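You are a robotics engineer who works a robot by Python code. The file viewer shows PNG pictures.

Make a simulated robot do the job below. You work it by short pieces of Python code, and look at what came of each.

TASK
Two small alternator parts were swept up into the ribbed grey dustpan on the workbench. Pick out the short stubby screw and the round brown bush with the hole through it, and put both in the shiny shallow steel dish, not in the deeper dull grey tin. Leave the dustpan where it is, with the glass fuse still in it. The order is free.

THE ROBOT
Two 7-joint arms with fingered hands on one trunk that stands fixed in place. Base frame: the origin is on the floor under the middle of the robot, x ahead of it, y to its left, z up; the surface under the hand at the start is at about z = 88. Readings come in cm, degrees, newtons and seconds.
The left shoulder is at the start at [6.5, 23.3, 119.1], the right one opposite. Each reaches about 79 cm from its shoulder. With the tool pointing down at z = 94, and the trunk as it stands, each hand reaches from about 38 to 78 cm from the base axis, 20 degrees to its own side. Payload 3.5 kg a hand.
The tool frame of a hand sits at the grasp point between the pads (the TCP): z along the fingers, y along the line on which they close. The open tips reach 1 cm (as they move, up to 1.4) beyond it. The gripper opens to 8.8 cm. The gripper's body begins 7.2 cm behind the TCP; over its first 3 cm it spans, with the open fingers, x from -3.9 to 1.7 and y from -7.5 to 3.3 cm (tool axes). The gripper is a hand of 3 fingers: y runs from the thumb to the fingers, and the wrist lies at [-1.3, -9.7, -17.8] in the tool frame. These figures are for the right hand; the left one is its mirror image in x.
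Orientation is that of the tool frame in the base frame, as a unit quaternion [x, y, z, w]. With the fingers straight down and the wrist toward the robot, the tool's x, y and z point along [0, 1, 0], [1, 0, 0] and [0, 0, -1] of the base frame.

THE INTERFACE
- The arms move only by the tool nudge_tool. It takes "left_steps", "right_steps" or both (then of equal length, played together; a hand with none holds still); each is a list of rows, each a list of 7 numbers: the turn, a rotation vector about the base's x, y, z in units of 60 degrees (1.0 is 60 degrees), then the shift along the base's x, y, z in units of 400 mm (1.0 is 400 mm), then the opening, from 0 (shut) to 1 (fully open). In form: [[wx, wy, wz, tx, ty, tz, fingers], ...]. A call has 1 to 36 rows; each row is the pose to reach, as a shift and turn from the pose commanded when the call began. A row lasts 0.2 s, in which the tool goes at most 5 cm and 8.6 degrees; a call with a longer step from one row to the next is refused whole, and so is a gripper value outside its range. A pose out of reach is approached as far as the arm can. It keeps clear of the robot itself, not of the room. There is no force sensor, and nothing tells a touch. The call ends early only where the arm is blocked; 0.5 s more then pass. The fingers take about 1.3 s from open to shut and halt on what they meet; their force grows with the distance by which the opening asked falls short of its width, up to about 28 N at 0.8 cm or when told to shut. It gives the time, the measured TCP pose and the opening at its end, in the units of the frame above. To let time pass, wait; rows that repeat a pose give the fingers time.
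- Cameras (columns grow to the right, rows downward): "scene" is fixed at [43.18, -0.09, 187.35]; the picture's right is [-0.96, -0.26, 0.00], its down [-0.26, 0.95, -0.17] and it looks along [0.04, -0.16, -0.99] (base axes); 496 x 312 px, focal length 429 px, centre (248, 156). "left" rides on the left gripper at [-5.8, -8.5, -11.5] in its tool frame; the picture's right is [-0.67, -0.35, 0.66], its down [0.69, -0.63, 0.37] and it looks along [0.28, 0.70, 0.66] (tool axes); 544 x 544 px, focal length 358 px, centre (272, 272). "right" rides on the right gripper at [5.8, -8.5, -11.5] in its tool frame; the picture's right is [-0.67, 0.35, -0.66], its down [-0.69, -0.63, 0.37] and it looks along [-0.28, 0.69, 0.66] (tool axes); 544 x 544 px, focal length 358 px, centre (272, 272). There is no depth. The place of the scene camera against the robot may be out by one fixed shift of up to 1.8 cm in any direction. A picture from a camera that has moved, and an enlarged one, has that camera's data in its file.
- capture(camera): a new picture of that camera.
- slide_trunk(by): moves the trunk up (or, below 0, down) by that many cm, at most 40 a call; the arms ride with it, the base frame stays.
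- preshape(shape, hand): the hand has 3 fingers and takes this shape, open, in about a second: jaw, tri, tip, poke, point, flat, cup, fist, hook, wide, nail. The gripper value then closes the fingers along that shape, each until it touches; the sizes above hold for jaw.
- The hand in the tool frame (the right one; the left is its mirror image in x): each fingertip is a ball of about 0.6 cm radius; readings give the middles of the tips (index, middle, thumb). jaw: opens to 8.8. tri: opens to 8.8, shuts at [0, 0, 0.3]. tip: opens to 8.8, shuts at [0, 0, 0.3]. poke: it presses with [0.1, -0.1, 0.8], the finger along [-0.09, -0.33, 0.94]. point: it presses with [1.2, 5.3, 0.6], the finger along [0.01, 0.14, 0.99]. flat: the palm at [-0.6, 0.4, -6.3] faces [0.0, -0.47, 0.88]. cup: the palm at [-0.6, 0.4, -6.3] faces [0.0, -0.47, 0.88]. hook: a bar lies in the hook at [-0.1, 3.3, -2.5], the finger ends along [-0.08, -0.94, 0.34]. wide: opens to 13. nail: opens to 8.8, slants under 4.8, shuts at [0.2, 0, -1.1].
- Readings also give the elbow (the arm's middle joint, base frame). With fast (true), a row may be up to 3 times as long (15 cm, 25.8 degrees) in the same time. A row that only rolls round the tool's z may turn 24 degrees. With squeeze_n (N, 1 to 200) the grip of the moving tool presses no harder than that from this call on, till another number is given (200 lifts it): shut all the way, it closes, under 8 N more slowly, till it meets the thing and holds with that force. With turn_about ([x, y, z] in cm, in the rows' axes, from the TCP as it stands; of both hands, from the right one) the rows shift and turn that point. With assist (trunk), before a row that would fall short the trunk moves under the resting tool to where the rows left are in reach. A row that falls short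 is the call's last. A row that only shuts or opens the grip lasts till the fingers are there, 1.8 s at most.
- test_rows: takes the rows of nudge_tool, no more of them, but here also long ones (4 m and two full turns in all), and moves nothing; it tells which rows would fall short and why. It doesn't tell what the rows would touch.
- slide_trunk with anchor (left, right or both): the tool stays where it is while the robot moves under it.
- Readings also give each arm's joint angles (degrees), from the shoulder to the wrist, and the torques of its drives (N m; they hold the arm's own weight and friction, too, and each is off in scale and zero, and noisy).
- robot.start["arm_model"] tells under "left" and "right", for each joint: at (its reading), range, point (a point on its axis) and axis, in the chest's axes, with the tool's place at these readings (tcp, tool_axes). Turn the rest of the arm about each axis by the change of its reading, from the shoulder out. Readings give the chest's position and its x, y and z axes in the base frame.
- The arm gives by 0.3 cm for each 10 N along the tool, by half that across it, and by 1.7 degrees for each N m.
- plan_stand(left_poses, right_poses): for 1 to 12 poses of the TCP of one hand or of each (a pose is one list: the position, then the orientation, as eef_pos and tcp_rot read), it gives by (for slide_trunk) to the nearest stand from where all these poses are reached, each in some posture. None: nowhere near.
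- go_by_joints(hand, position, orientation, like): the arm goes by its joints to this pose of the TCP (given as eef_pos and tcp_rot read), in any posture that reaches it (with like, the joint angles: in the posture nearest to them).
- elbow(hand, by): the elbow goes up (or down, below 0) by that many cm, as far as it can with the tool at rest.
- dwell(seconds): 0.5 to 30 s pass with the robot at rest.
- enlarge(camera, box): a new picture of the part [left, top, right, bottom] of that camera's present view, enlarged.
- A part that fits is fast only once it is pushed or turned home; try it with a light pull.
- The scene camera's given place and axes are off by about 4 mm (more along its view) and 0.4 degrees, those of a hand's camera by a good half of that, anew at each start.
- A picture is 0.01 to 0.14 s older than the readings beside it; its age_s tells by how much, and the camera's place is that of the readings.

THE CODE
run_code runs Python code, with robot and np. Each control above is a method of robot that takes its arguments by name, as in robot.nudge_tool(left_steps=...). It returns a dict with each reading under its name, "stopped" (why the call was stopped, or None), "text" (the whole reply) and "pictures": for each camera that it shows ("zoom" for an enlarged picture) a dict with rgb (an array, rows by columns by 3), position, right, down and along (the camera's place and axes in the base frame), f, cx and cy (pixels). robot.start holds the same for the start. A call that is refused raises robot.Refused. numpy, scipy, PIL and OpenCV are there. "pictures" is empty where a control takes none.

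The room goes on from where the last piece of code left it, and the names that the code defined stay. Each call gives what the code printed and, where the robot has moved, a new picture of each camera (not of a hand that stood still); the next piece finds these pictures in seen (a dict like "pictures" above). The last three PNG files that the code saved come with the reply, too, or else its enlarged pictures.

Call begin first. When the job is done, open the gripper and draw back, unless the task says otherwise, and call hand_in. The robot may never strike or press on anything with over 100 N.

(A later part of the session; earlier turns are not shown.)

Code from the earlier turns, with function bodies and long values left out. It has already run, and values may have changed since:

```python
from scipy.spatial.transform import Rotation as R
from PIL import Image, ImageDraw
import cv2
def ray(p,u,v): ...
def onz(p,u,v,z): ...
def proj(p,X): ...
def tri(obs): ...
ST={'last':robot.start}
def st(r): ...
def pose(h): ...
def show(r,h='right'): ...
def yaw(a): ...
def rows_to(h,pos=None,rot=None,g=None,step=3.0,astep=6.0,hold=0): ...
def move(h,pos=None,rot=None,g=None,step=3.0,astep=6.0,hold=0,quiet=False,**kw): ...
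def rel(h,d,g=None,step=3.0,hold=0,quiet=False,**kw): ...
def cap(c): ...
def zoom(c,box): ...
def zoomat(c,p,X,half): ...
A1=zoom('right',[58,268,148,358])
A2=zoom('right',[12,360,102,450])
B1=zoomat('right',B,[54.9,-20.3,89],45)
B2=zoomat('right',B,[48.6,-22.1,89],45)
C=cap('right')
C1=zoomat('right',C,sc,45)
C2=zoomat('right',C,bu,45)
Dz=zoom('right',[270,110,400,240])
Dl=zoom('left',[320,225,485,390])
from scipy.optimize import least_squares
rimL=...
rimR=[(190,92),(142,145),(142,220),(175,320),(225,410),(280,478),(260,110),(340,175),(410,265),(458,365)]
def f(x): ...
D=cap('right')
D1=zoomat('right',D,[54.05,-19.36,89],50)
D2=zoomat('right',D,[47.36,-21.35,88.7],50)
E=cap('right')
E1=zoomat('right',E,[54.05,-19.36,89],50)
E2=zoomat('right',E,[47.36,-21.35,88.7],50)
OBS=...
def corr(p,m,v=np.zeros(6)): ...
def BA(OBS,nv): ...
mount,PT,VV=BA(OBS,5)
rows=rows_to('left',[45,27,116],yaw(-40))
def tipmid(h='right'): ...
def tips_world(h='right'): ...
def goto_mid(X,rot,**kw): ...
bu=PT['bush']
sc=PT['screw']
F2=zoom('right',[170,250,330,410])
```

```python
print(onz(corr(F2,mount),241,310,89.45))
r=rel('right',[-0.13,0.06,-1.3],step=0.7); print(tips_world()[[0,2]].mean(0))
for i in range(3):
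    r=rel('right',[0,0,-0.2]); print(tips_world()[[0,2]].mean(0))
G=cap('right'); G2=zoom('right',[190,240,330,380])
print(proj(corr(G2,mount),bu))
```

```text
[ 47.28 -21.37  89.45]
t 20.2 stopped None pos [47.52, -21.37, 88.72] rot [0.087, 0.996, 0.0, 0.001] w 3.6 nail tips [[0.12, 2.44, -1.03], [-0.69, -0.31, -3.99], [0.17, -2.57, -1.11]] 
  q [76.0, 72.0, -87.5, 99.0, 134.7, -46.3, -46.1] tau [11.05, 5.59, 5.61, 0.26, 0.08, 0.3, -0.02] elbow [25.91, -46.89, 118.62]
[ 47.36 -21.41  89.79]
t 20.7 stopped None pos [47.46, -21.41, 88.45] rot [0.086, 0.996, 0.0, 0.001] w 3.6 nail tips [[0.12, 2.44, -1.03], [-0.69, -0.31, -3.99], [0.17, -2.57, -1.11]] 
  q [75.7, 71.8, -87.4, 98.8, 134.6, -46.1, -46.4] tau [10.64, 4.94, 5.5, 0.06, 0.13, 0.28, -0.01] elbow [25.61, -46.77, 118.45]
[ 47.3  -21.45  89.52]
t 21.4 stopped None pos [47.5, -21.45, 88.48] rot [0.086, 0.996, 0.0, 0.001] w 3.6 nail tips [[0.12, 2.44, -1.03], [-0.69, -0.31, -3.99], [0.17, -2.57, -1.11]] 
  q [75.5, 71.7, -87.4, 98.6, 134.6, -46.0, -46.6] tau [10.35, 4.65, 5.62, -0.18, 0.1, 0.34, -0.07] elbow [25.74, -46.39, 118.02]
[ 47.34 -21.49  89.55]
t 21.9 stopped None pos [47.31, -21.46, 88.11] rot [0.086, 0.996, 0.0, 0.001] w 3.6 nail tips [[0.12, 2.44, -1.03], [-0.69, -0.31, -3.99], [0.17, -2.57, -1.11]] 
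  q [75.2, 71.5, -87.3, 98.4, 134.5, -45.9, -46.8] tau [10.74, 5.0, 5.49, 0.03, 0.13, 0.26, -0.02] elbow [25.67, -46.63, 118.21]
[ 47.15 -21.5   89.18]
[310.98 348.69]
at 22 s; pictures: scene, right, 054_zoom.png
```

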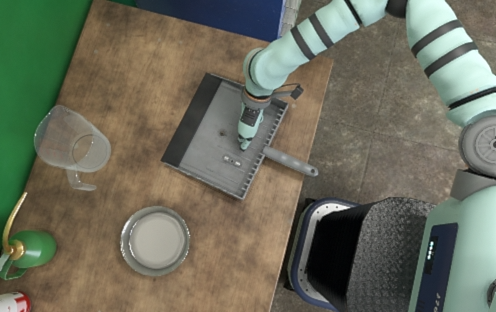

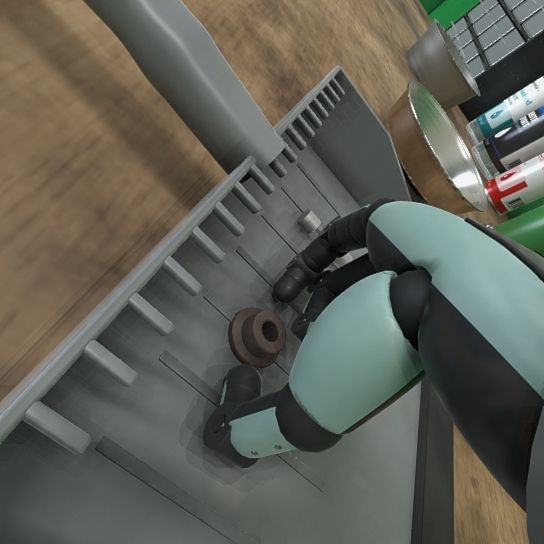

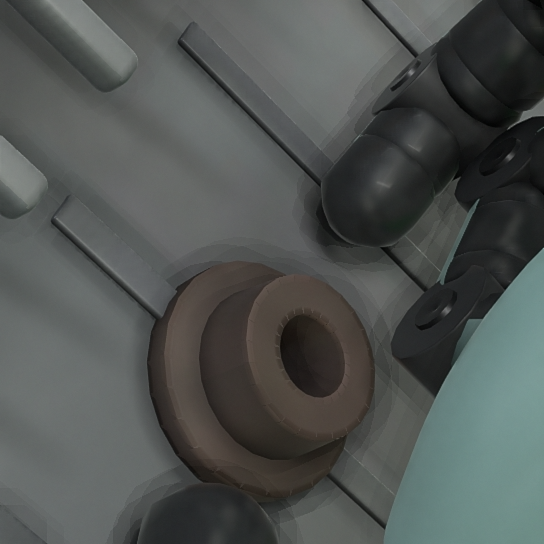

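```python
print(onz(corr(G2,mount),311,353,89.45))
for i in range(2):
    r=rel('right',[0.03,0.04,-0.17]); print(tips_world()[[0,2]].mean(0))
    G=cap('right'); G2=zoom('right',[190,240,330,380])
    print(proj(corr(G2,mount),bu))
```

```text
[ 47.35 -21.48  89.45]
t 22.3 stopped None pos [47.39, -21.27, 87.94] rot [0.086, 0.996, 0.0, 0.001] w 3.6 nail tips [[0.12, 2.44, -1.03], [-0.69, -0.31, -3.99], [0.17, -2.57, -1.11]] 
  q [75.1, 71.3, -87.4, 98.4, 134.2, -45.7, -46.8] tau [10.7, 5.23, 5.51, -0.01, 0.12, 0.3, -0.01] elbow [25.54, -46.76, 118.19]
[ 47.23 -21.31  89.01]
[318.6  369.52]
t 22.8 stopped None pos [47.56, -21.3, 87.82] rot [0.086, 0.996, 0.0, 0.001] w 3.64 nail tips [[0.12, 2.45, -1.09], [-0.69, -0.31, -3.99], [0.17, -2.57, -1.11]] 
  q [74.9, 71.1, -87.3, 98.0, 134.4, -45.7, -47.0] tau [9.83, 4.93, 5.19, -0.22, 0.01, 0.2, -0.09] elbow [25.85, -46.81, 117.74]
[ 47.4  -21.33  88.92]
[316.27 347.31]
at 23 s; pictures: scene, 058_zoom.png, 061_zoom.png
```

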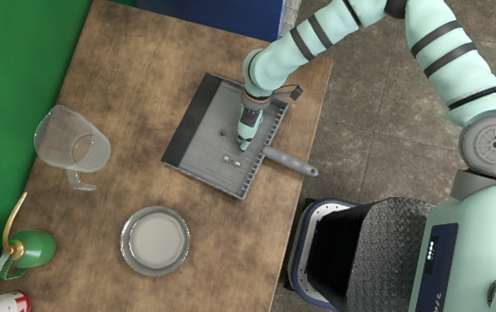

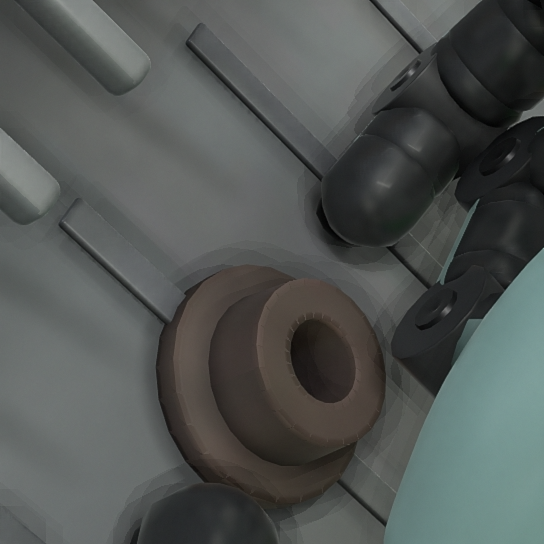

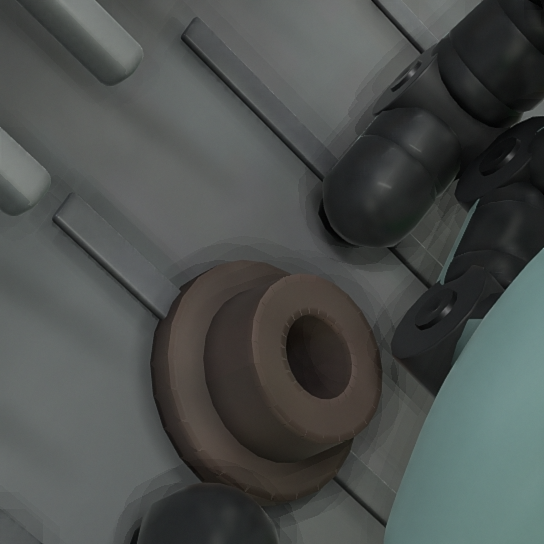

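```python
r=rel('right',[0,0,0],g=0.0,hold=3,squeeze_n=5)
H2=zoom('right',[190,240,330,380])
```

```text
t 24.6 stopped None pos [47.57, -21.32, 87.85] rot [0.087, 0.996, 0.0, 0.001] w 1.65 nail tips [[0.28, 1.24, -1.03], [-0.73, -0.25, -4.55], [0.2, -1.66, -1.14]] 
  q [75.0, 71.1, -87.3, 98.0, 134.3, -45.8, -46.9] tau [10.02, 4.81, 4.57, 0.22, 0.0, 0.06, -0.04] elbow [25.85, -46.81, 117.74]
at 25 s; pictures: scene, right, 064_zoom.png
```

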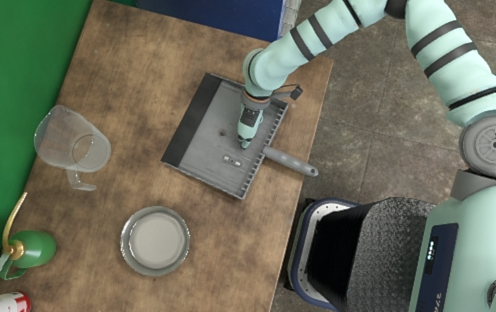

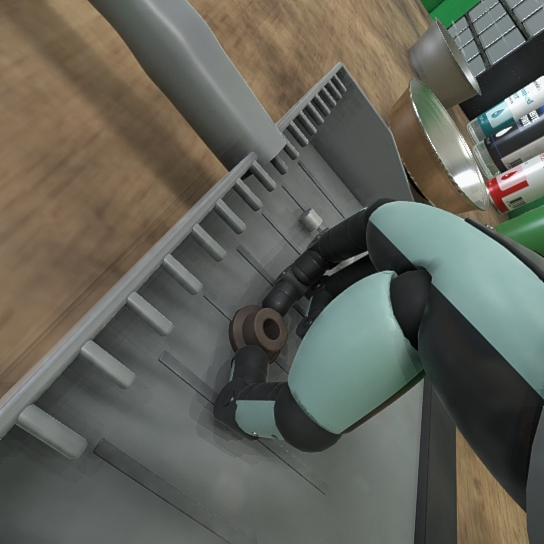

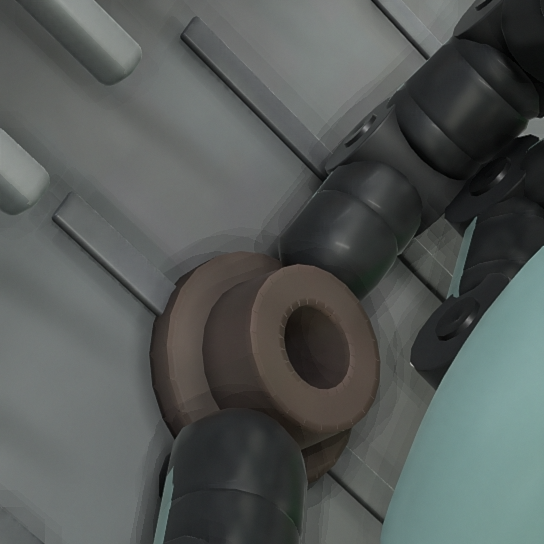

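```python
r=rel('right',[0,0,2.4],step=0.8)
H2=zoom('right',[190,240,330,380])
```

```text
t 25.5 stopped None pos [47.49, -21.24, 90.19] rot [0.086, 0.996, 0.0, 0.003] w 1.56 nail tips [[0.28, 1.24, -1.03], [-0.72, -0.22, -4.79], [0.2, -1.66, -1.14]] 
  q [77.1, 72.9, -86.6, 99.8, 135.1, -47.9, -44.4] tau [10.51, 4.53, 5.51, -0.33, 0.23, 0.19, -0.06] elbow [25.43, -47.04, 119.26]
at 26 s; pictures: scene, right, 067_zoom.png
```

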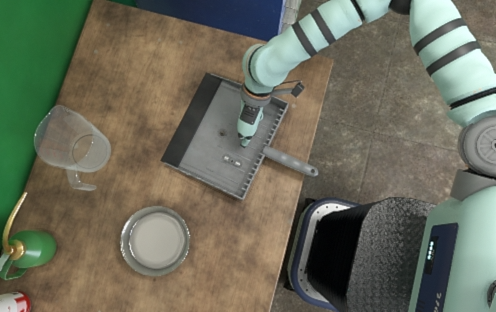

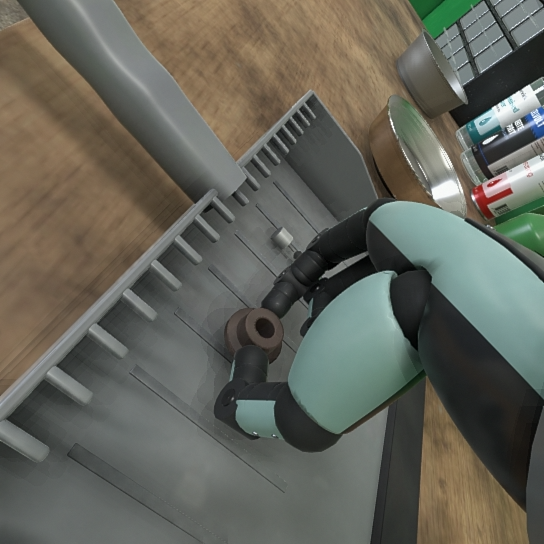

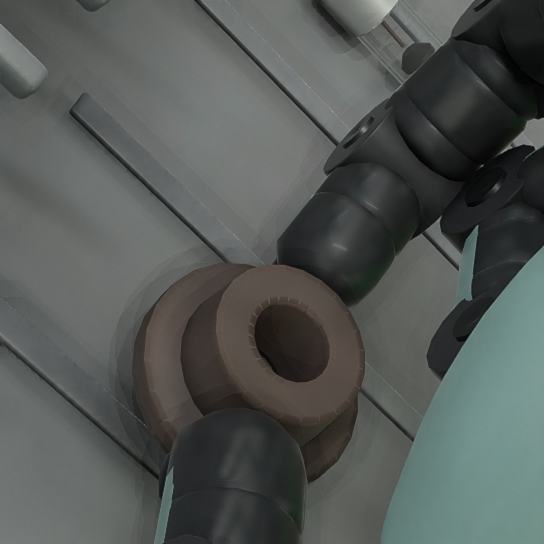

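```python
r=st(robot.dwell(seconds=2)); show(r)
H3=zoom('right',[190,240,330,380])
r=rel('right',[0,0,1.6],step=0.8)
H4=zoom('right',[190,240,330,380])
Lz=zoom('left',[455,0,544,89])
```

```text
t 27.5 stopped None pos [47.5, -21.26, 90.15] rot [0.086, 0.996, 0.0, 0.002] w 1.56 nail tips [[0.28, 1.24, -1.03], [-0.72, -0.22, -4.79], [0.2, -1.66, -1.14]] 
  q [77.1, 72.9, -86.6, 99.7, 135.2, -48.0, -44.4] tau [10.72, 4.84, 5.54, -0.09, 0.18, 0.26, -0.03] elbow [25.43, -47.04, 119.26]
t 28.3 stopped None pos [47.46, -21.23, 91.85] rot [0.087, 0.996, 0.0, 0.002] w 1.56 nail tips [[0.28, 1.24, -1.03], [-0.72, -0.22, -4.79], [0.2, -1.66, -1.14]] 
  q [78.6, 74.2, -86.0, 101.0, 135.9, -49.6, -42.6] tau [10.72, 4.28, 5.76, -0.33, 0.26, 0.18, -0.06] elbow [25.35, -47.27, 119.86]
at 28 s; pictures: scene, right, 070_zoom.png, 072_zoom.png, 073_zoom.png
```

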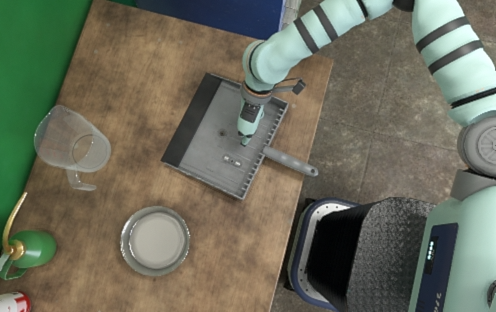

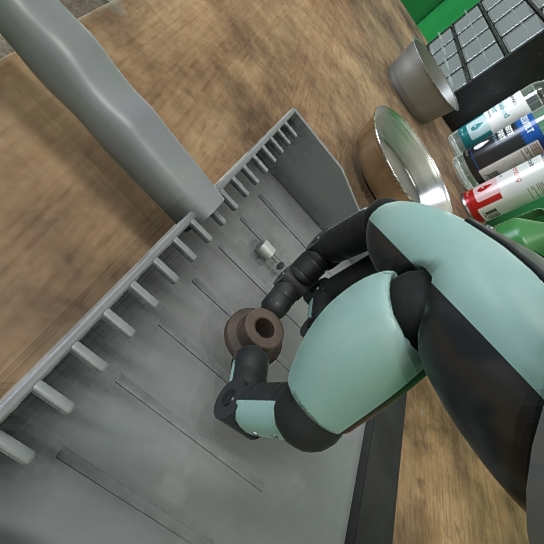

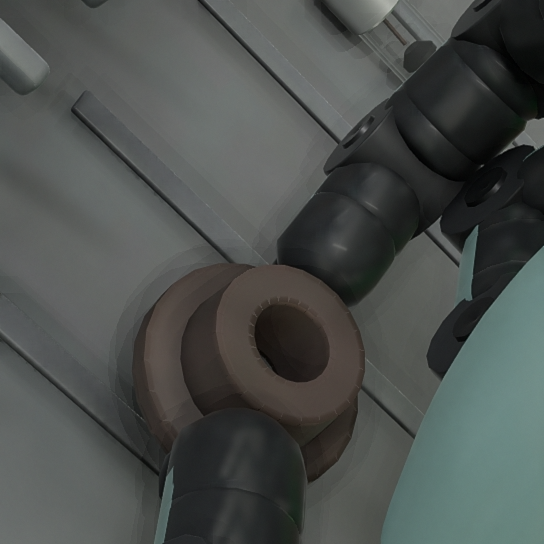

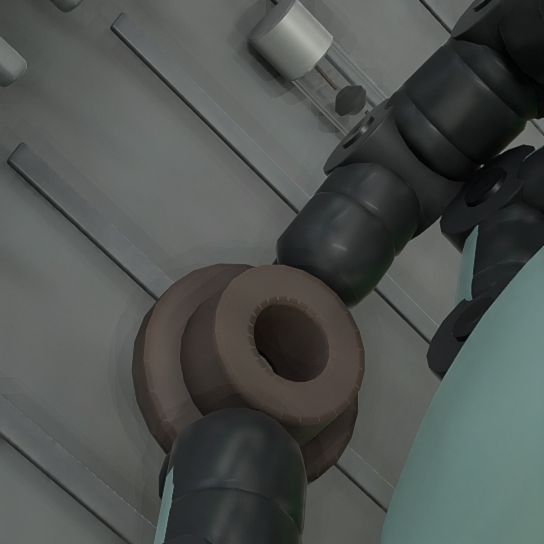

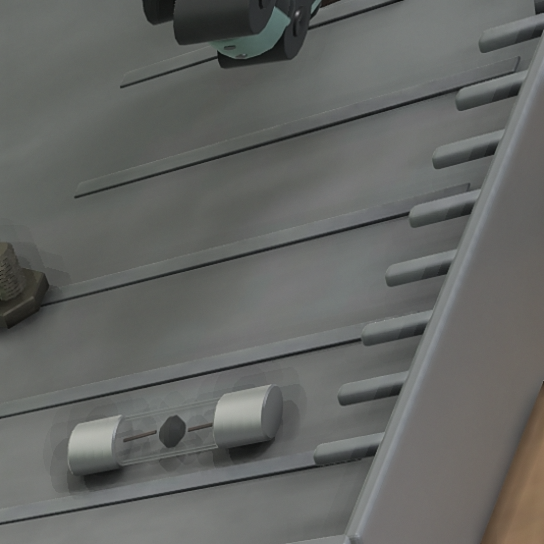

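```python
r=rel('right',[0,0,4.4],step=1.1)
rows=rows_to('right',[62.6,7.6,96.2],yaw(80),step=1.5)
t=robot.test_rows(right_steps=rows)['text']; print(t)
if 'every row is in reach' in t:
    r=move('right',[62.6,7.6,96.2],yaw(80),step=1.5)
    I=cap('right'); IL=cap('left')
    ILz=zoom('left',[290,130,440,280])
```

```text
t 29.6 stopped None pos [47.4, -21.35, 96.26] rot [0.087, 0.996, 0.0, 0.002] w 1.55 nail tips [[0.28, 1.24, -1.03], [-0.72, -0.22, -4.79], [0.2, -1.66, -1.14]] 
  q [84.2, 77.1, -86.3, 103.0, 139.5, -53.7, -39.2] tau [10.29, 3.87, 5.95, -0.75, 0.27, 0.19, -0.07] elbow [24.61, -47.35, 122.65]
right hand would fall short: row 22 (row 22: the arm is stretched; short by 1.0 cm and 0.0 degrees; the last pose is in reach with the trunk moved by -15.0 cm; with assist the robot looks for a place from which the rows are in reach)
right fingertips at the last pose, as now bent (base frame): [[62.6, 9.0, 97.1], [63.4, 7.4, 100.9], [62.2, 6.1, 97.2]]
at 30 s; pictures: scene, right
```

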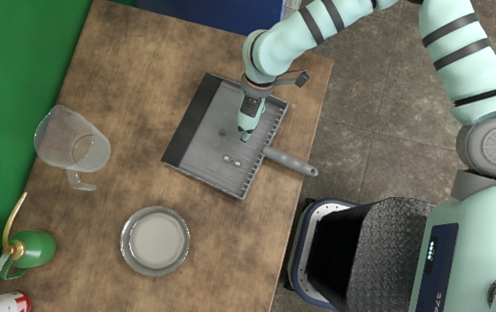

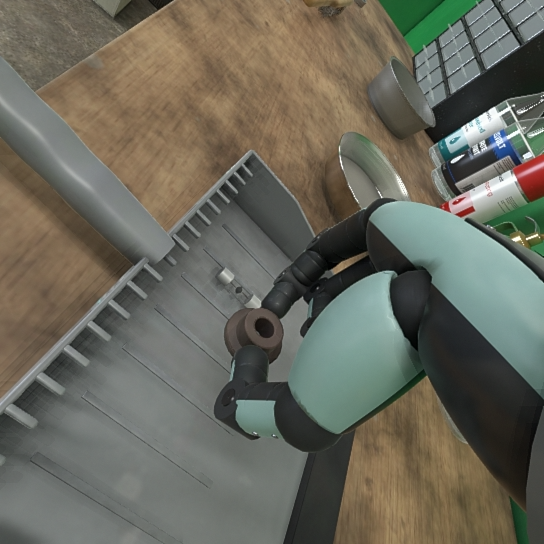

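```python
for a in (60,45,30,15):
    for P in ([62.2,6.3,88.0],[61,7.8,88.0],[59.5,9.2,88.0]):
        rows=rows_to('right',P,yaw(a),step=3)
        print(a,P,robot.test_rows(right_steps=rows)['text'].split('\n')[0])
```

```text
60 [62.2, 6.3, 88.0] every row is in reach
60 [61, 7.8, 88.0] every row is in reach
60 [59.5, 9.2, 88.0] every row is in reach
45 [62.2, 6.3, 88.0] every row is in reach
45 [61, 7.8, 88.0] every row is in reach
45 [59.5, 9.2, 88.0] every row is in reach
30 [62.2, 6.3, 88.0] every row is in reach
30 [61, 7.8, 88.0] every row is in reach
30 [59.5, 9.2, 88.0] every row is in reach
15 [62.2, 6.3, 88.0] every row is in reach
15 [61, 7.8, 88.0] every row is in reach
15 [59.5, 9.2, 88.0] every row is in reach
at 30 s; pictures: scene
```

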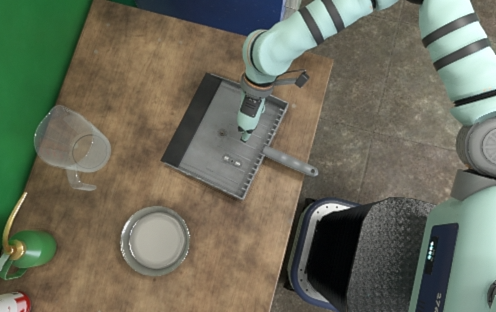

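```python
rows=rows_to('right',[62.0,6.4,96.2],yaw(40),step=1.3)
t=robot.test_rows(right_steps=rows)['text']; print(t)
if 'every row is in reach' in t:
    r=move('right',[62.0,6.4,96.2],yaw(40),step=1.3)
    I=cap('right'); IL=cap('left')
    ILz=zoom('left',[290,130,440,280])
```

```text
every row is in reach
right fingertips at the last pose, as now bent (base frame): [[62.9, 7.6, 97.1], [62.4, 5.8, 100.9], [60.7, 5.6, 97.2]]
t 35.7 stopped None pos [62.21, 6.52, 96.35] rot [0.424, 0.906, -0.001, 0.0] w 1.57 nail tips [[0.22, 1.28, -1.0], [-0.72, -0.22, -4.79], [0.07, -1.76, -1.11]] 
  q [107.7, 22.0, -106.6, 60.4, 114.1, -38.2, 31.3] tau [15.25, 5.2, 4.3, -2.13, -0.1, 0.37, -0.04] elbow [36.32, -20.64, 123.21]
at 36 s; pictures: scene, right, 095_zoom.png
```

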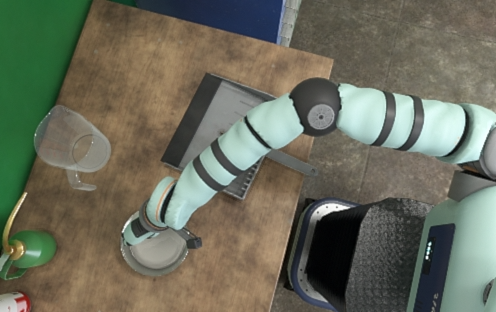

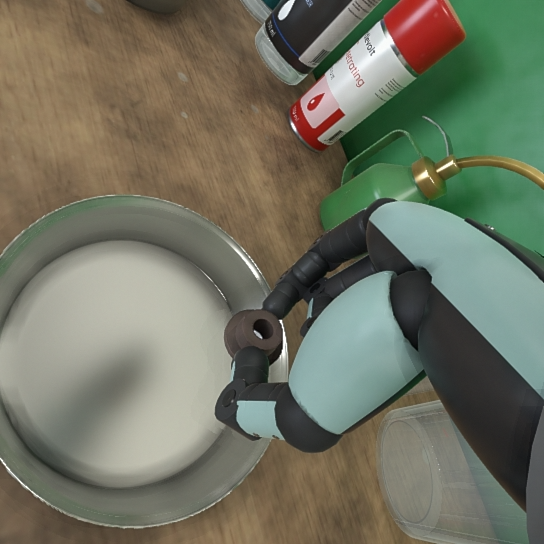

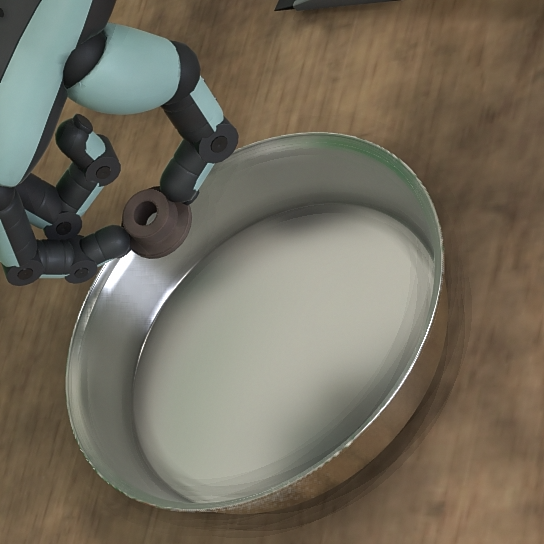

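```python
Ic=corr(I,mount)
def fitc(sets,x0):
    def f(x):
        return [np.linalg.norm(onz(p,*uv,x[2])[:2]-x[:2])-x[3] for p,pts in sets for uv in pts]
    s=least_squares(f,x0); return s.x,np.abs(s.fun).max()
rimI=[(0,252),(60,208),(125,195),(200,215),(255,265),(287,345),(265,455),(210,507),(135,527),(60,510),(0,460)]
rimIL=[(330,132),(400,160),(441,230),(437,310),(395,395),(320,465),(240,500),(170,510),(100,470),(67,380),(85,295),(250,147)]
print('rim',fitc([(Ic,rimI),(ILz,rimIL),(Dl,rimL),(corr(Dz,mount),rimR)],[61,8,92,7.5]))
flI=[(10,308),(50,262),(120,240),(180,256),(222,295),(225,430),(180,472),(120,487),(60,470),(15,425)]
flIL=[(135,380),(150,328),(200,260),(260,220),(330,203),(390,215),(428,255),(145,455),(180,495)]
flL=[(117,290),(135,220),(180,162),(240,125),(310,113),(380,128),(440,175),(130,365),(180,430),(250,462)]
print('floor',fitc([(Ic,flI),(ILz,flIL),(Dl,flL)],[61,8,88.4,6]))
print('bush top',tri([(Ic,261,329),(ILz,146,213)]),tips_world())
```

```text
rim (array([60.59,  7.94, 92.46,  7.43]), np.float64(0.2629857185198379))
floor (array([60.69,  7.92, 89.45,  6.23]), np.float64(0.14298160350025668))
bush top (array([61.26,  6.78, 97.64]), [0.0, 0.0]) [[ 63.05   7.51  97.35]
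 [ 62.51   5.83 101.14]
 [ 60.81   5.45  97.46]]
at 36 s; pictures: none, as the robot has not moved
```

```python
r=rel('right',[0.1,-0.1,-6.1],step=1.0)
J=cap('right'); J2=zoom('right',[190,260,330,400])
JL=zoom('left',[320,170,400,250])
```

```text
t 37.6 stopped None pos [62.24, 6.39, 89.98] rot [0.424, 0.906, -0.001, 0.0] w 1.57 nail tips [[0.22, 1.28, -1.0], [-0.72, -0.22, -4.79], [0.07, -1.76, -1.11]] 
  q [99.9, 17.2, -108.2, 54.2, 109.8, -32.8, 28.8] tau [15.53, 5.01, 3.78, -1.85, -0.11, 0.37, 0.0] elbow [36.41, -19.3, 119.39]
at 38 s; pictures: scene, right, 099_zoom.png, 100_zoom.png
```

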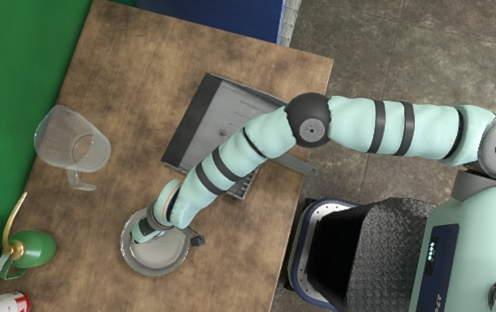

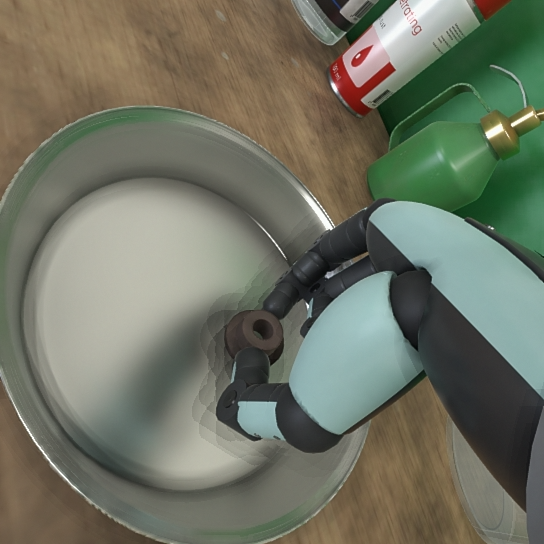

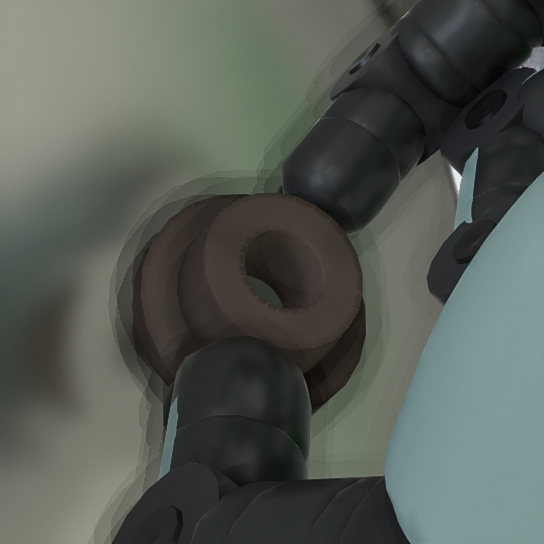

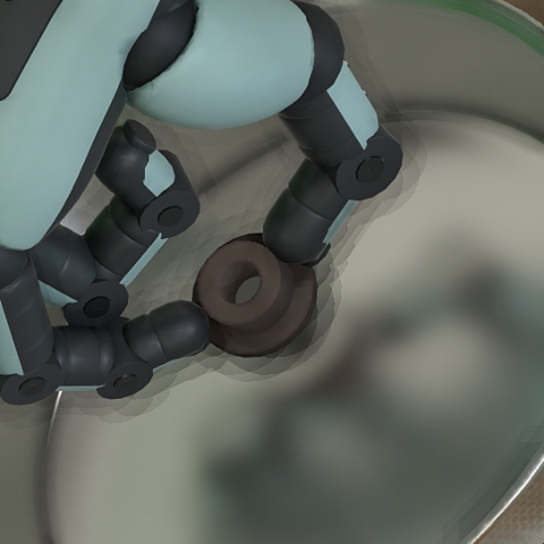

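```python
J2c=corr(J2,mount)
print('real', tri([(J2c,245,305),(JL,258,300)]))
print('top', tri([(J2c,285,268),(JL,238,281)]))
print('virtual', tri([(J2c,48,345),(JL,340,372)]))
```

```text
real (array([61.63,  6.41, 90.52]), [0.05, 0.05])
top (array([61.41,  6.57, 91.55]), [0.01, 0.01])
virtual (array([61.08,  6.72, 87.84]), [0.02, 0.02])
at 38 s; pictures: none, as the robot has not moved
```

```python
ims=[]
for i in range(3):
    r=rel('right',[0,0,-0.35 if i else -0.5])
    a=zoom('right',[190,260,330,400])['rgb']; b=zoom('left',[325,180,405,260])['rgb']
    ims.append(np.vstack([cv2.resize(a,(400,400)),cv2.resize(b,(400,400))]))
Image.fromarray(np.hstack(ims).astype(np.uint8)).save('strip.png')
```

```text
t 38.2 stopped None pos [62.16, 6.39, 89.55] rot [0.424, 0.906, -0.001, 0.0] w 1.57 nail tips [[0.22, 1.28, -1.0], [-0.72, -0.22, -4.79], [0.07, -1.76, -1.11]] 
  q [99.4, 16.8, -108.2, 53.7, 109.5, -32.5, 28.6] tau [14.56, 4.93, 3.87, -2.03, -0.14, 0.38, -0.08] elbow [36.3, -19.38, 119.06]
t 38.8 stopped None pos [62.22, 6.34, 89.25] rot [0.424, 0.906, -0.001, 0.0] w 1.58 nail tips [[0.22, 1.28, -1.0], [-0.72, -0.22, -4.79], [0.07, -1.76, -1.11]] 
  q [98.9, 16.6, -108.2, 53.4, 109.3, -32.2, 28.4] tau [14.44, 4.15, 3.68, -1.76, -0.07, 0.12, -0.03] elbow [36.42, -19.2, 118.98]
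t 39.1 stopped None pos [62.12, 6.37, 89.12] rot [0.424, 0.906, -0.001, 0.0] w 1.63 nail tips [[0.22, 1.28, -1.0], [-0.72, -0.22, -4.79], [0.1, -1.5, -1.13]] 
  q [98.7, 16.4, -108.1, 53.1, 109.2, -32.2, 28.4] tau [12.28, 3.07, 2.85, -1.45, -0.09, 0.06, -0.11] elbow [36.28, -19.28, 118.44]
at 39 s; pictures: scene, right, strip.png
```

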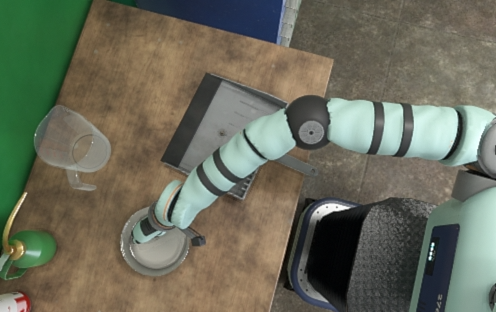

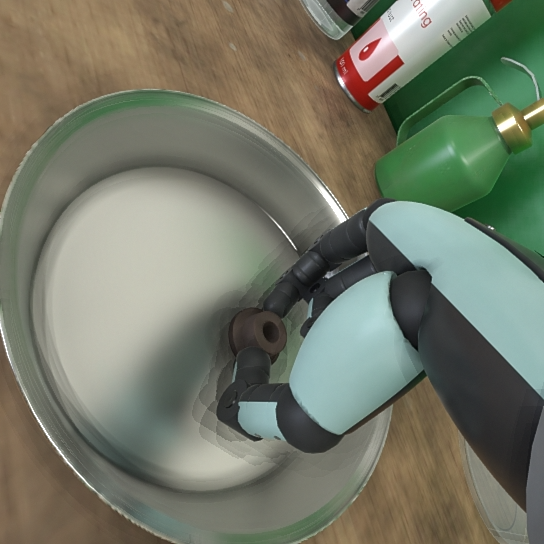

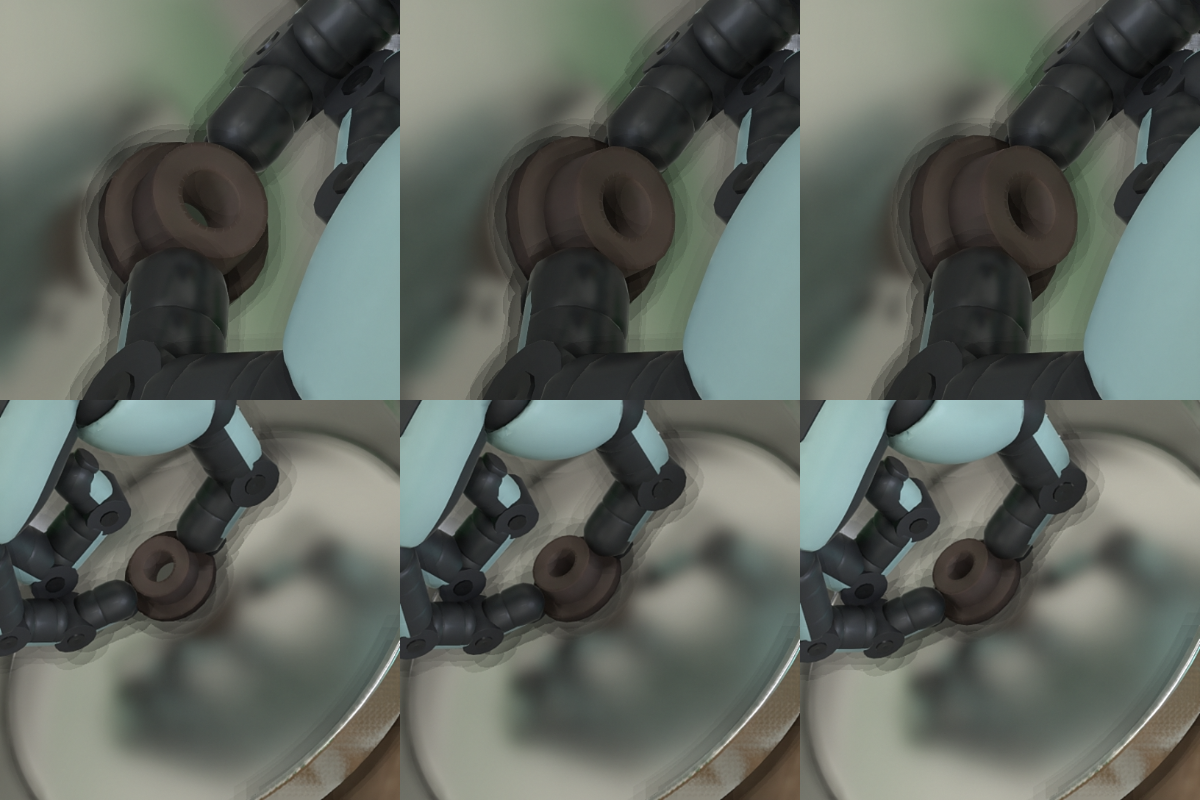

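```python
r=rel('right',[0,0,0.2])
r=rel('right',[0,0,0],g=0.25,hold=1)
r=rel('right',[0,0,0],g=0.38,hold=1)
r=rel('right',[0,0,2.4],step=0.8)
r=rel('right',[0,0,5],step=1.7)
zoom('left',[300,150,420,280]);
```

```text
t 39.6 stopped None pos [62.12, 6.34, 89.12] rot [0.424, 0.906, -0.001, 0.0] w 1.64 nail tips [[0.22, 1.28, -1.0], [-0.72, -0.22, -4.79], [0.1, -1.5, -1.13]] 
  q [98.7, 16.5, -108.1, 53.2, 109.3, -32.3, 28.3] tau [13.79, 4.1, 3.0, -1.34, -0.11, 0.15, 0.0] elbow [36.28, -19.28, 118.44]
t 40.8 stopped None pos [62.14, 6.42, 88.9] rot [0.424, 0.906, -0.001, 0.0] w 2.27 nail tips [[0.2, 1.67, -0.98], [-0.69, -0.29, -4.15], [0.12, -1.82, -1.04]] 
  q [98.7, 16.5, -108.2, 53.3, 109.1, -32.1, 28.5] tau [14.89, 4.12, 4.02, -2.31, -0.07, 0.32, -0.05] elbow [36.28, -19.28, 118.44]
t 41.6 stopped None pos [62.15, 6.43, 88.89] rot [0.424, 0.906, -0.001, 0.0] w 3.19 nail tips [[0.19, 2.26, -0.99], [-0.71, -0.32, -4.01], [0.14, -2.27, -1.07]] 
  q [98.7, 16.5, -108.2, 53.3, 109.1, -32.1, 28.5] tau [15.12, 4.47, 3.9, -2.06, -0.08, 0.36, -0.03] elbow [36.28, -19.28, 118.44]
t 42.6 stopped None pos [62.25, 6.36, 91.48] rot [0.424, 0.906, -0.001, 0.001] w 3.19 nail tips [[0.19, 2.26, -0.99], [-0.71, -0.32, -4.01], [0.14, -2.27, -1.07]] 
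  q [101.1, 18.3, -107.0, 55.5, 110.0, -34.5, 29.5] tau [14.9, 4.2, 4.28, -2.36, -0.01, 0.3, -0.07] elbow [36.43, -19.74, 120.24]
t 43.7 stopped None pos [62.09, 6.33, 96.4] rot [0.424, 0.906, -0.001, 0.0] w 3.19 nail tips [[0.19, 2.26, -0.99], [-0.71, -0.32, -4.01], [0.14, -2.27, -1.07]] 
  q [107.6, 22.1, -106.7, 60.2, 114.6, -38.2, 30.8] tau [14.82, 4.49, 4.47, -2.6, -0.03, 0.28, -0.02] elbow [36.43, -20.6, 123.79]
at 44 s; pictures: scene, right, 117_zoom.png
```

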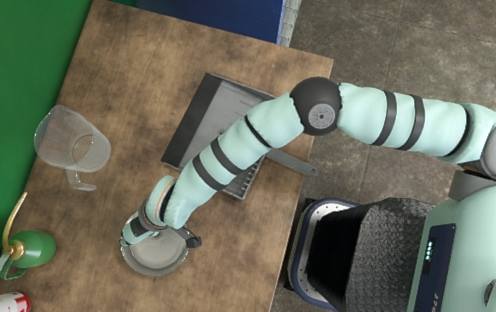

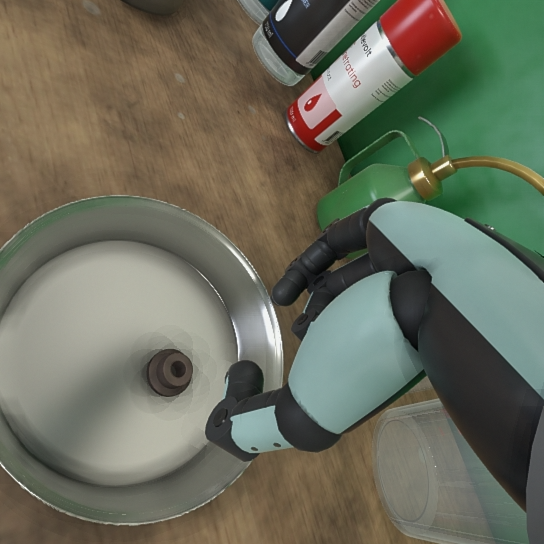

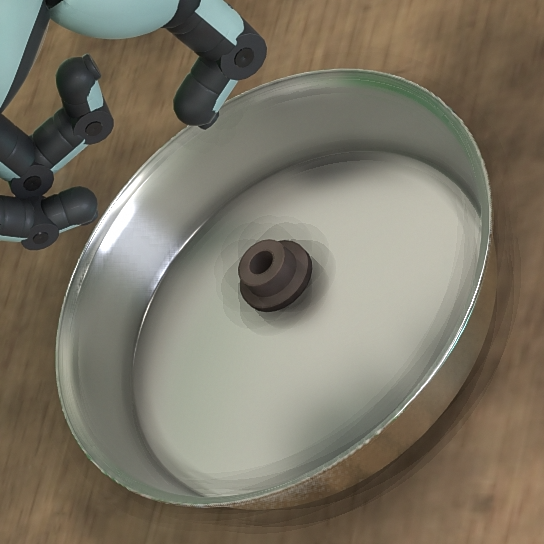

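```python
rot=yaw(50)
r=goto_mid([sc[0],sc[1],97.5],rot,step=2.5,g=0.29)
r=goto_mid([sc[0],sc[1],91.5],rot,step=1.5)
print(tips_world())
K=cap('right'); K2=zoom('right',[180,260,320,400])
print(proj(corr(K2,mount),sc))
```

```text
t 46.8 stopped None pos [54.0, -19.7, 96.42] rot [0.345, 0.938, -0.001, 0.001] w 2.62 nail tips [[-0.01, 1.85, -1.0], [-0.71, -0.32, -4.01], [0.07, -2.04, -1.19]] 
  q [95.6, 70.1, -101.1, 98.7, 116.1, -34.6, -1.4] tau [12.13, 2.72, 5.54, -1.11, 0.02, 0.36, -0.01] elbow [27.24, -44.49, 125.55]
t 48.3 stopped None pos [53.98, -19.23, 90.47] rot [0.34, 0.94, -0.002, -0.001] w 2.62 nail tips [[-0.01, 1.85, -1.0], [-0.71, -0.32, -4.01], [0.07, -2.04, -1.19]] 
  q [88.9, 65.6, -101.8, 95.7, 109.5, -27.9, -2.5] tau [12.52, 4.35, 5.23, -0.38, -0.04, 0.43, 0.01] elbow [28.85, -43.72, 122.11]
[[ 55.17 -17.81  91.46]
 [ 54.33 -19.92  94.48]
 [ 52.63 -20.75  91.67]]
[245.43 340.17]
at 48 s; pictures: scene, right, 122_zoom.png
```

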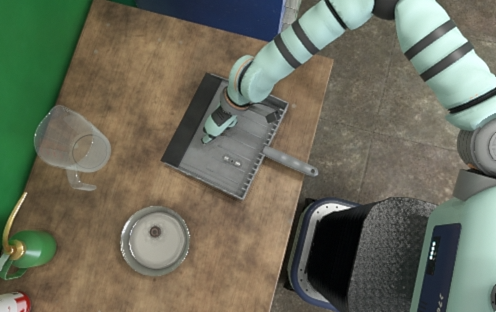

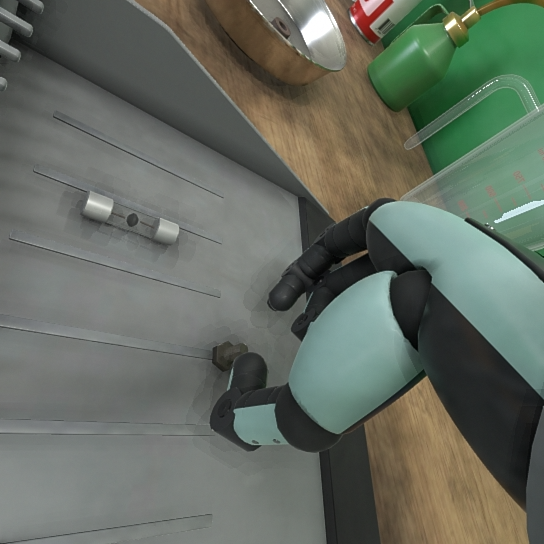

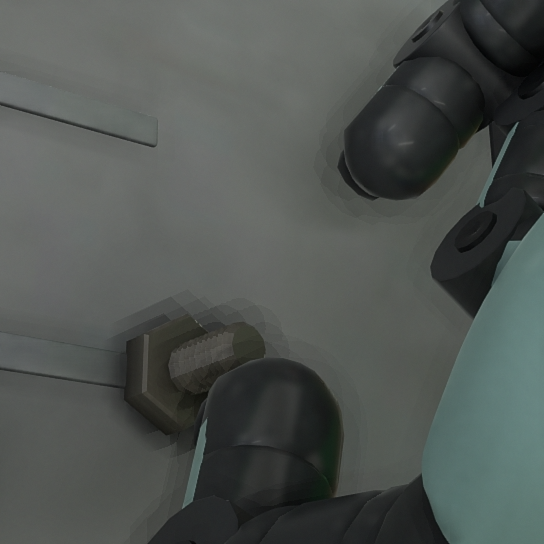

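```python
s2=onz(corr(K2,mount),249,344,sc[2]); print(s2)
m=tips_world()[[0,2]].mean(0)
r=rel('right',[s2[0]-m[0],s2[1]-m[1],-0.8],step=0.8)
r=rel('right',[0,0,-1.35],step=0.7); print(tips_world())
K=cap('right'); K2=zoom('right',[215,270,315,370])
Kc=corr(K2,mount)
print(proj(Kc,sc),[proj(Kc,t) for t in tips_world()])
```

```text
[ 53.85 -19.54  89.99]
t 49.0 stopped None pos [53.99, -19.49, 89.55] rot [0.341, 0.94, -0.002, -0.001] w 2.62 nail tips [[-0.01, 1.85, -1.0], [-0.71, -0.32, -4.01], [0.07, -2.04, -1.19]] 
  q [87.7, 65.4, -101.6, 95.2, 109.3, -27.3, -3.4] tau [12.48, 3.91, 5.33, -0.54, -0.08, 0.41, 0.02] elbow [28.65, -43.66, 122.15]
t 49.9 stopped None pos [53.95, -19.53, 88.25] rot [0.341, 0.94, -0.002, -0.001] w 2.62 nail tips [[-0.01, 1.85, -1.0], [-0.71, -0.32, -4.01], [0.07, -2.04, -1.19]] 
  q [86.1, 64.3, -101.7, 94.2, 107.9, -25.9, -3.7] tau [12.54, 4.64, 5.47, -0.28, 0.09, 0.27, -0.03] elbow [29.07, -43.07, 120.74]
[[ 55.15 -18.11  89.24]
 [ 54.3  -20.22  92.26]
 [ 52.59 -21.05  89.45]]
[350.02 319.42] [array([379.18, 178.09]), array([664.53, 338.72]), array([200.04, 568.67])]
at 50 s; pictures: scene, right, 127_zoom.png
```

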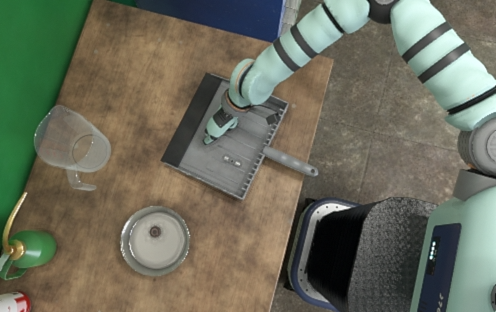

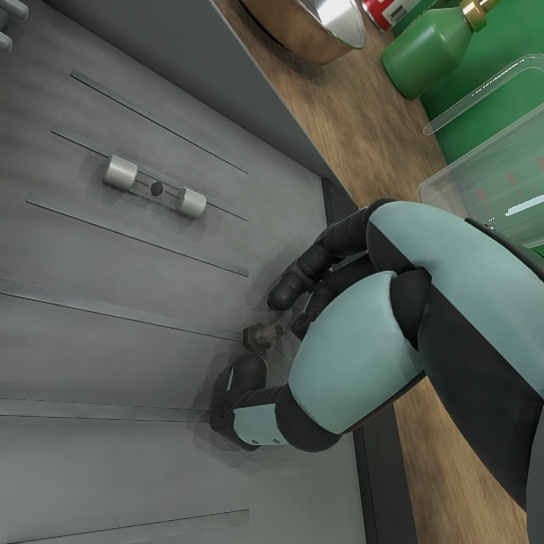

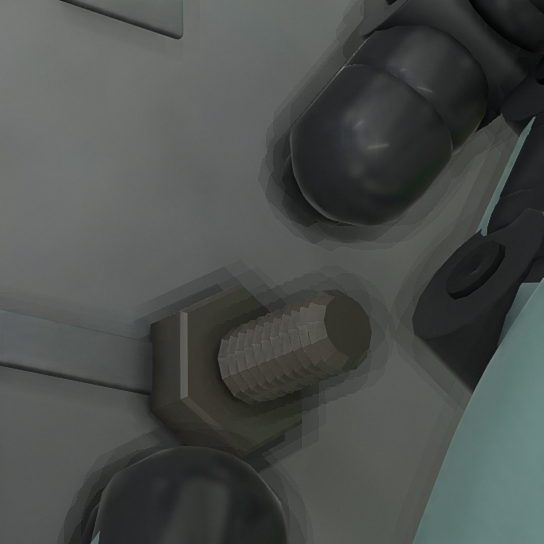

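```python
tx=rot.apply([1,0,0]); ty=rot.apply([0,1,0])
r=rel('right',-0.08*tx+np.array([0,0,-0.3]),hold=1); print(tips_world())
K2=zoom('right',[215,275,315,375])
```

```text
t 50.5 stopped None pos [53.97, -19.51, 88.06] rot [0.341, 0.94, -0.001, -0.001] w 2.6 nail tips [[-0.01, 1.85, -1.0], [-0.71, -0.32, -4.01], [0.07, -2.04, -1.19]] 
  q [85.7, 64.1, -101.5, 93.7, 108.0, -25.8, -4.2] tau [11.66, 3.89, 5.49, -0.72, 0.04, 0.27, -0.07] elbow [29.15, -43.36, 120.47]
[[ 55.17 -18.1   89.06]
 [ 54.32 -20.21  92.07]
 [ 52.61 -21.03  89.26]]
at 51 s; pictures: scene, 130_zoom.png
```

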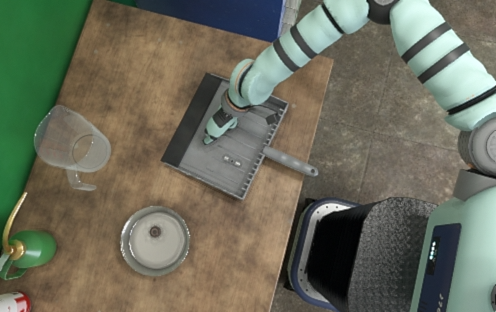

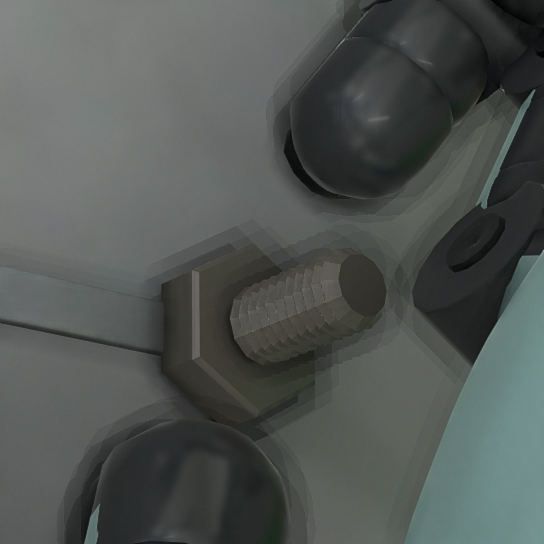

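```python
r=rel('right',-0.1*ty+np.array([0,0,-0.17]),hold=1); print(tips_world())
K2=zoom('right',[215,275,315,375])
```

```text
t 51.0 stopped None pos [53.97, -19.63, 87.91] rot [0.341, 0.94, 0.0, -0.001] w 2.64 nail tips [[0.28, 1.85, -1.06], [-0.71, -0.32, -4.01], [0.07, -2.04, -1.19]] 
  q [85.4, 64.2, -101.3, 93.7, 108.1, -25.7, -4.5] tau [10.68, 4.55, 4.67, -0.84, 0.01, 0.07, -0.1] elbow [28.98, -43.52, 120.53]
[[ 54.94 -18.03  88.97]
 [ 54.32 -20.33  91.92]
 [ 52.61 -21.15  89.1 ]]
at 51 s; pictures: scene, 133_zoom.png
```

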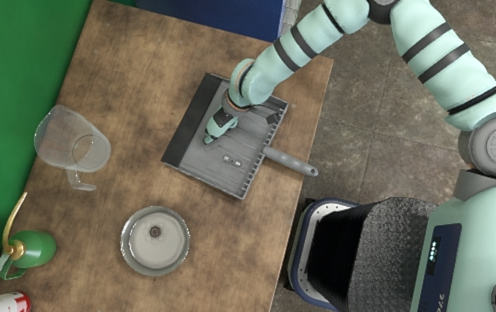

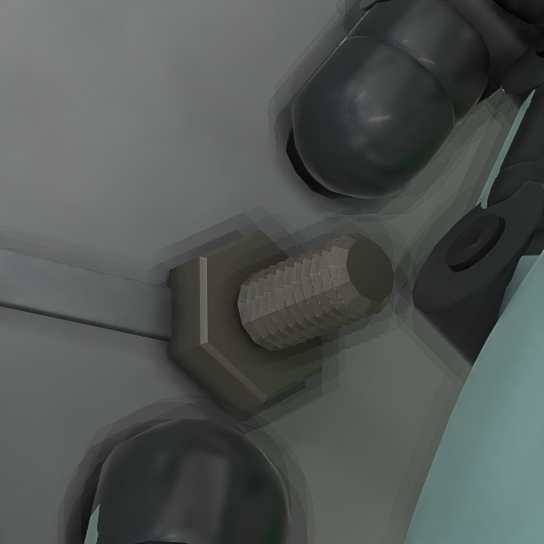

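```python
r=rel('right',[0,0,0],g=0.0,hold=3,squeeze_n=5)
K2=zoom('right',[215,275,315,375])
r=rel('right',[0,0,1.6],step=0.8,hold=2)
K3=zoom('right',[215,275,315,375])
```

```text
t 53.0 stopped None pos [53.95, -19.67, 87.88] rot [0.341, 0.94, 0.0, -0.001] w 0.87 nail tips [[0.3, 0.88, -1.08], [-0.63, -0.33, -4.58], [0.25, -1.41, -1.19]] 
  q [85.4, 64.2, -101.4, 93.7, 108.1, -25.8, -4.5] tau [11.28, 3.73, 4.61, -0.38, -0.03, 0.2, -0.06] elbow [28.98, -43.52, 120.53]
t 53.9 stopped None pos [53.98, -19.58, 89.51] rot [0.341, 0.94, 0.0, 0.0] w 0.81 nail tips [[0.31, 0.82, -1.07], [-0.63, -0.33, -4.58], [0.25, -1.41, -1.19]] 
  q [87.4, 65.2, -101.7, 94.8, 109.4, -27.0, -4.0] tau [11.73, 3.75, 5.58, -0.81, 0.08, 0.32, -0.06] elbow [28.75, -43.81, 121.54]
at 54 s; pictures: scene, right, 136_zoom.png, 138_zoom.png
```

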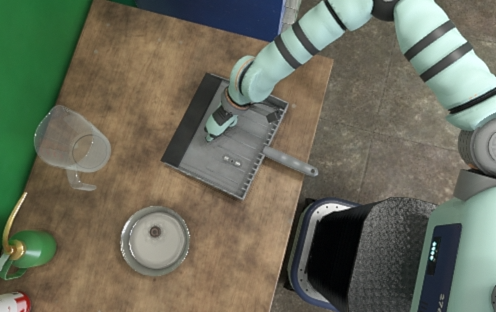

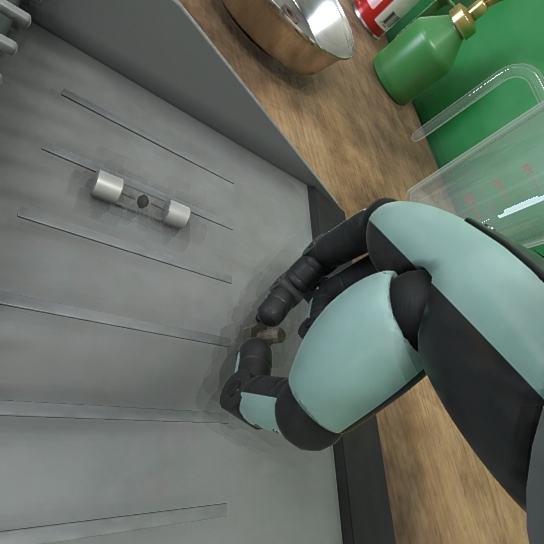

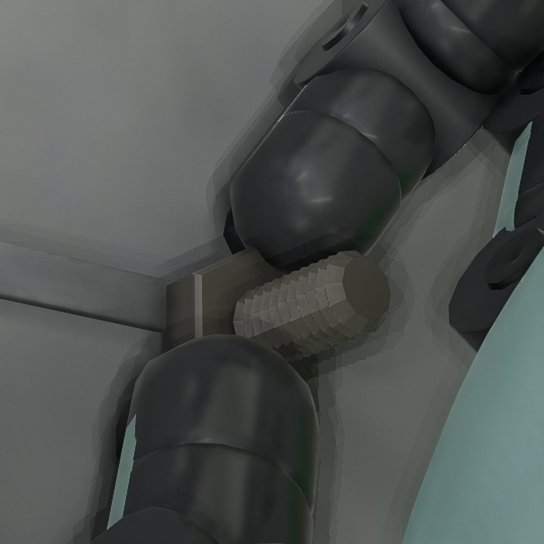

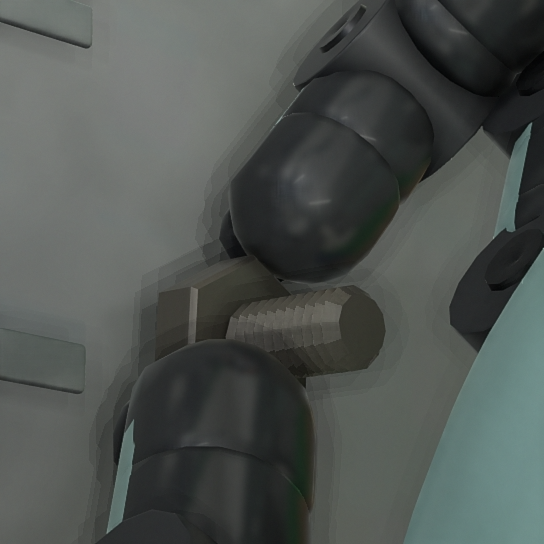

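```python
r=st(robot.dwell(seconds=3)); show(r)
K4=zoom('right',[215,275,315,375])
r=rel('right',[0,0,1.6],step=0.8,hold=2)
K5=zoom('right',[215,275,315,375])
```

```text
t 56.9 stopped None pos [53.99, -19.58, 89.5] rot [0.341, 0.94, 0.0, -0.001] w 0.76 nail tips [[0.31, 0.82, -1.01], [-0.72, -0.16, -4.8], [0.25, -1.41, -1.19]] 
  q [87.3, 65.2, -101.7, 94.8, 109.4, -27.0, -4.0] tau [12.22, 4.16, 5.39, -0.63, 0.05, 0.37, -0.03] elbow [28.75, -43.81, 121.54]
t 57.8 stopped None pos [54.0, -19.65, 91.08] rot [0.341, 0.94, 0.0, -0.001] w 0.66 nail tips [[0.3, 0.82, -1.06], [-0.72, -0.16, -4.8], [0.28, -1.33, -1.05]] 
  q [88.8, 66.6, -101.0, 96.0, 110.7, -29.1, -3.3] tau [11.53, 3.61, 5.67, -0.9, 0.08, 0.33, -0.08] elbow [28.69, -44.17, 122.15]
at 58 s; pictures: scene, right, 141_zoom.png, 143_zoom.png
```

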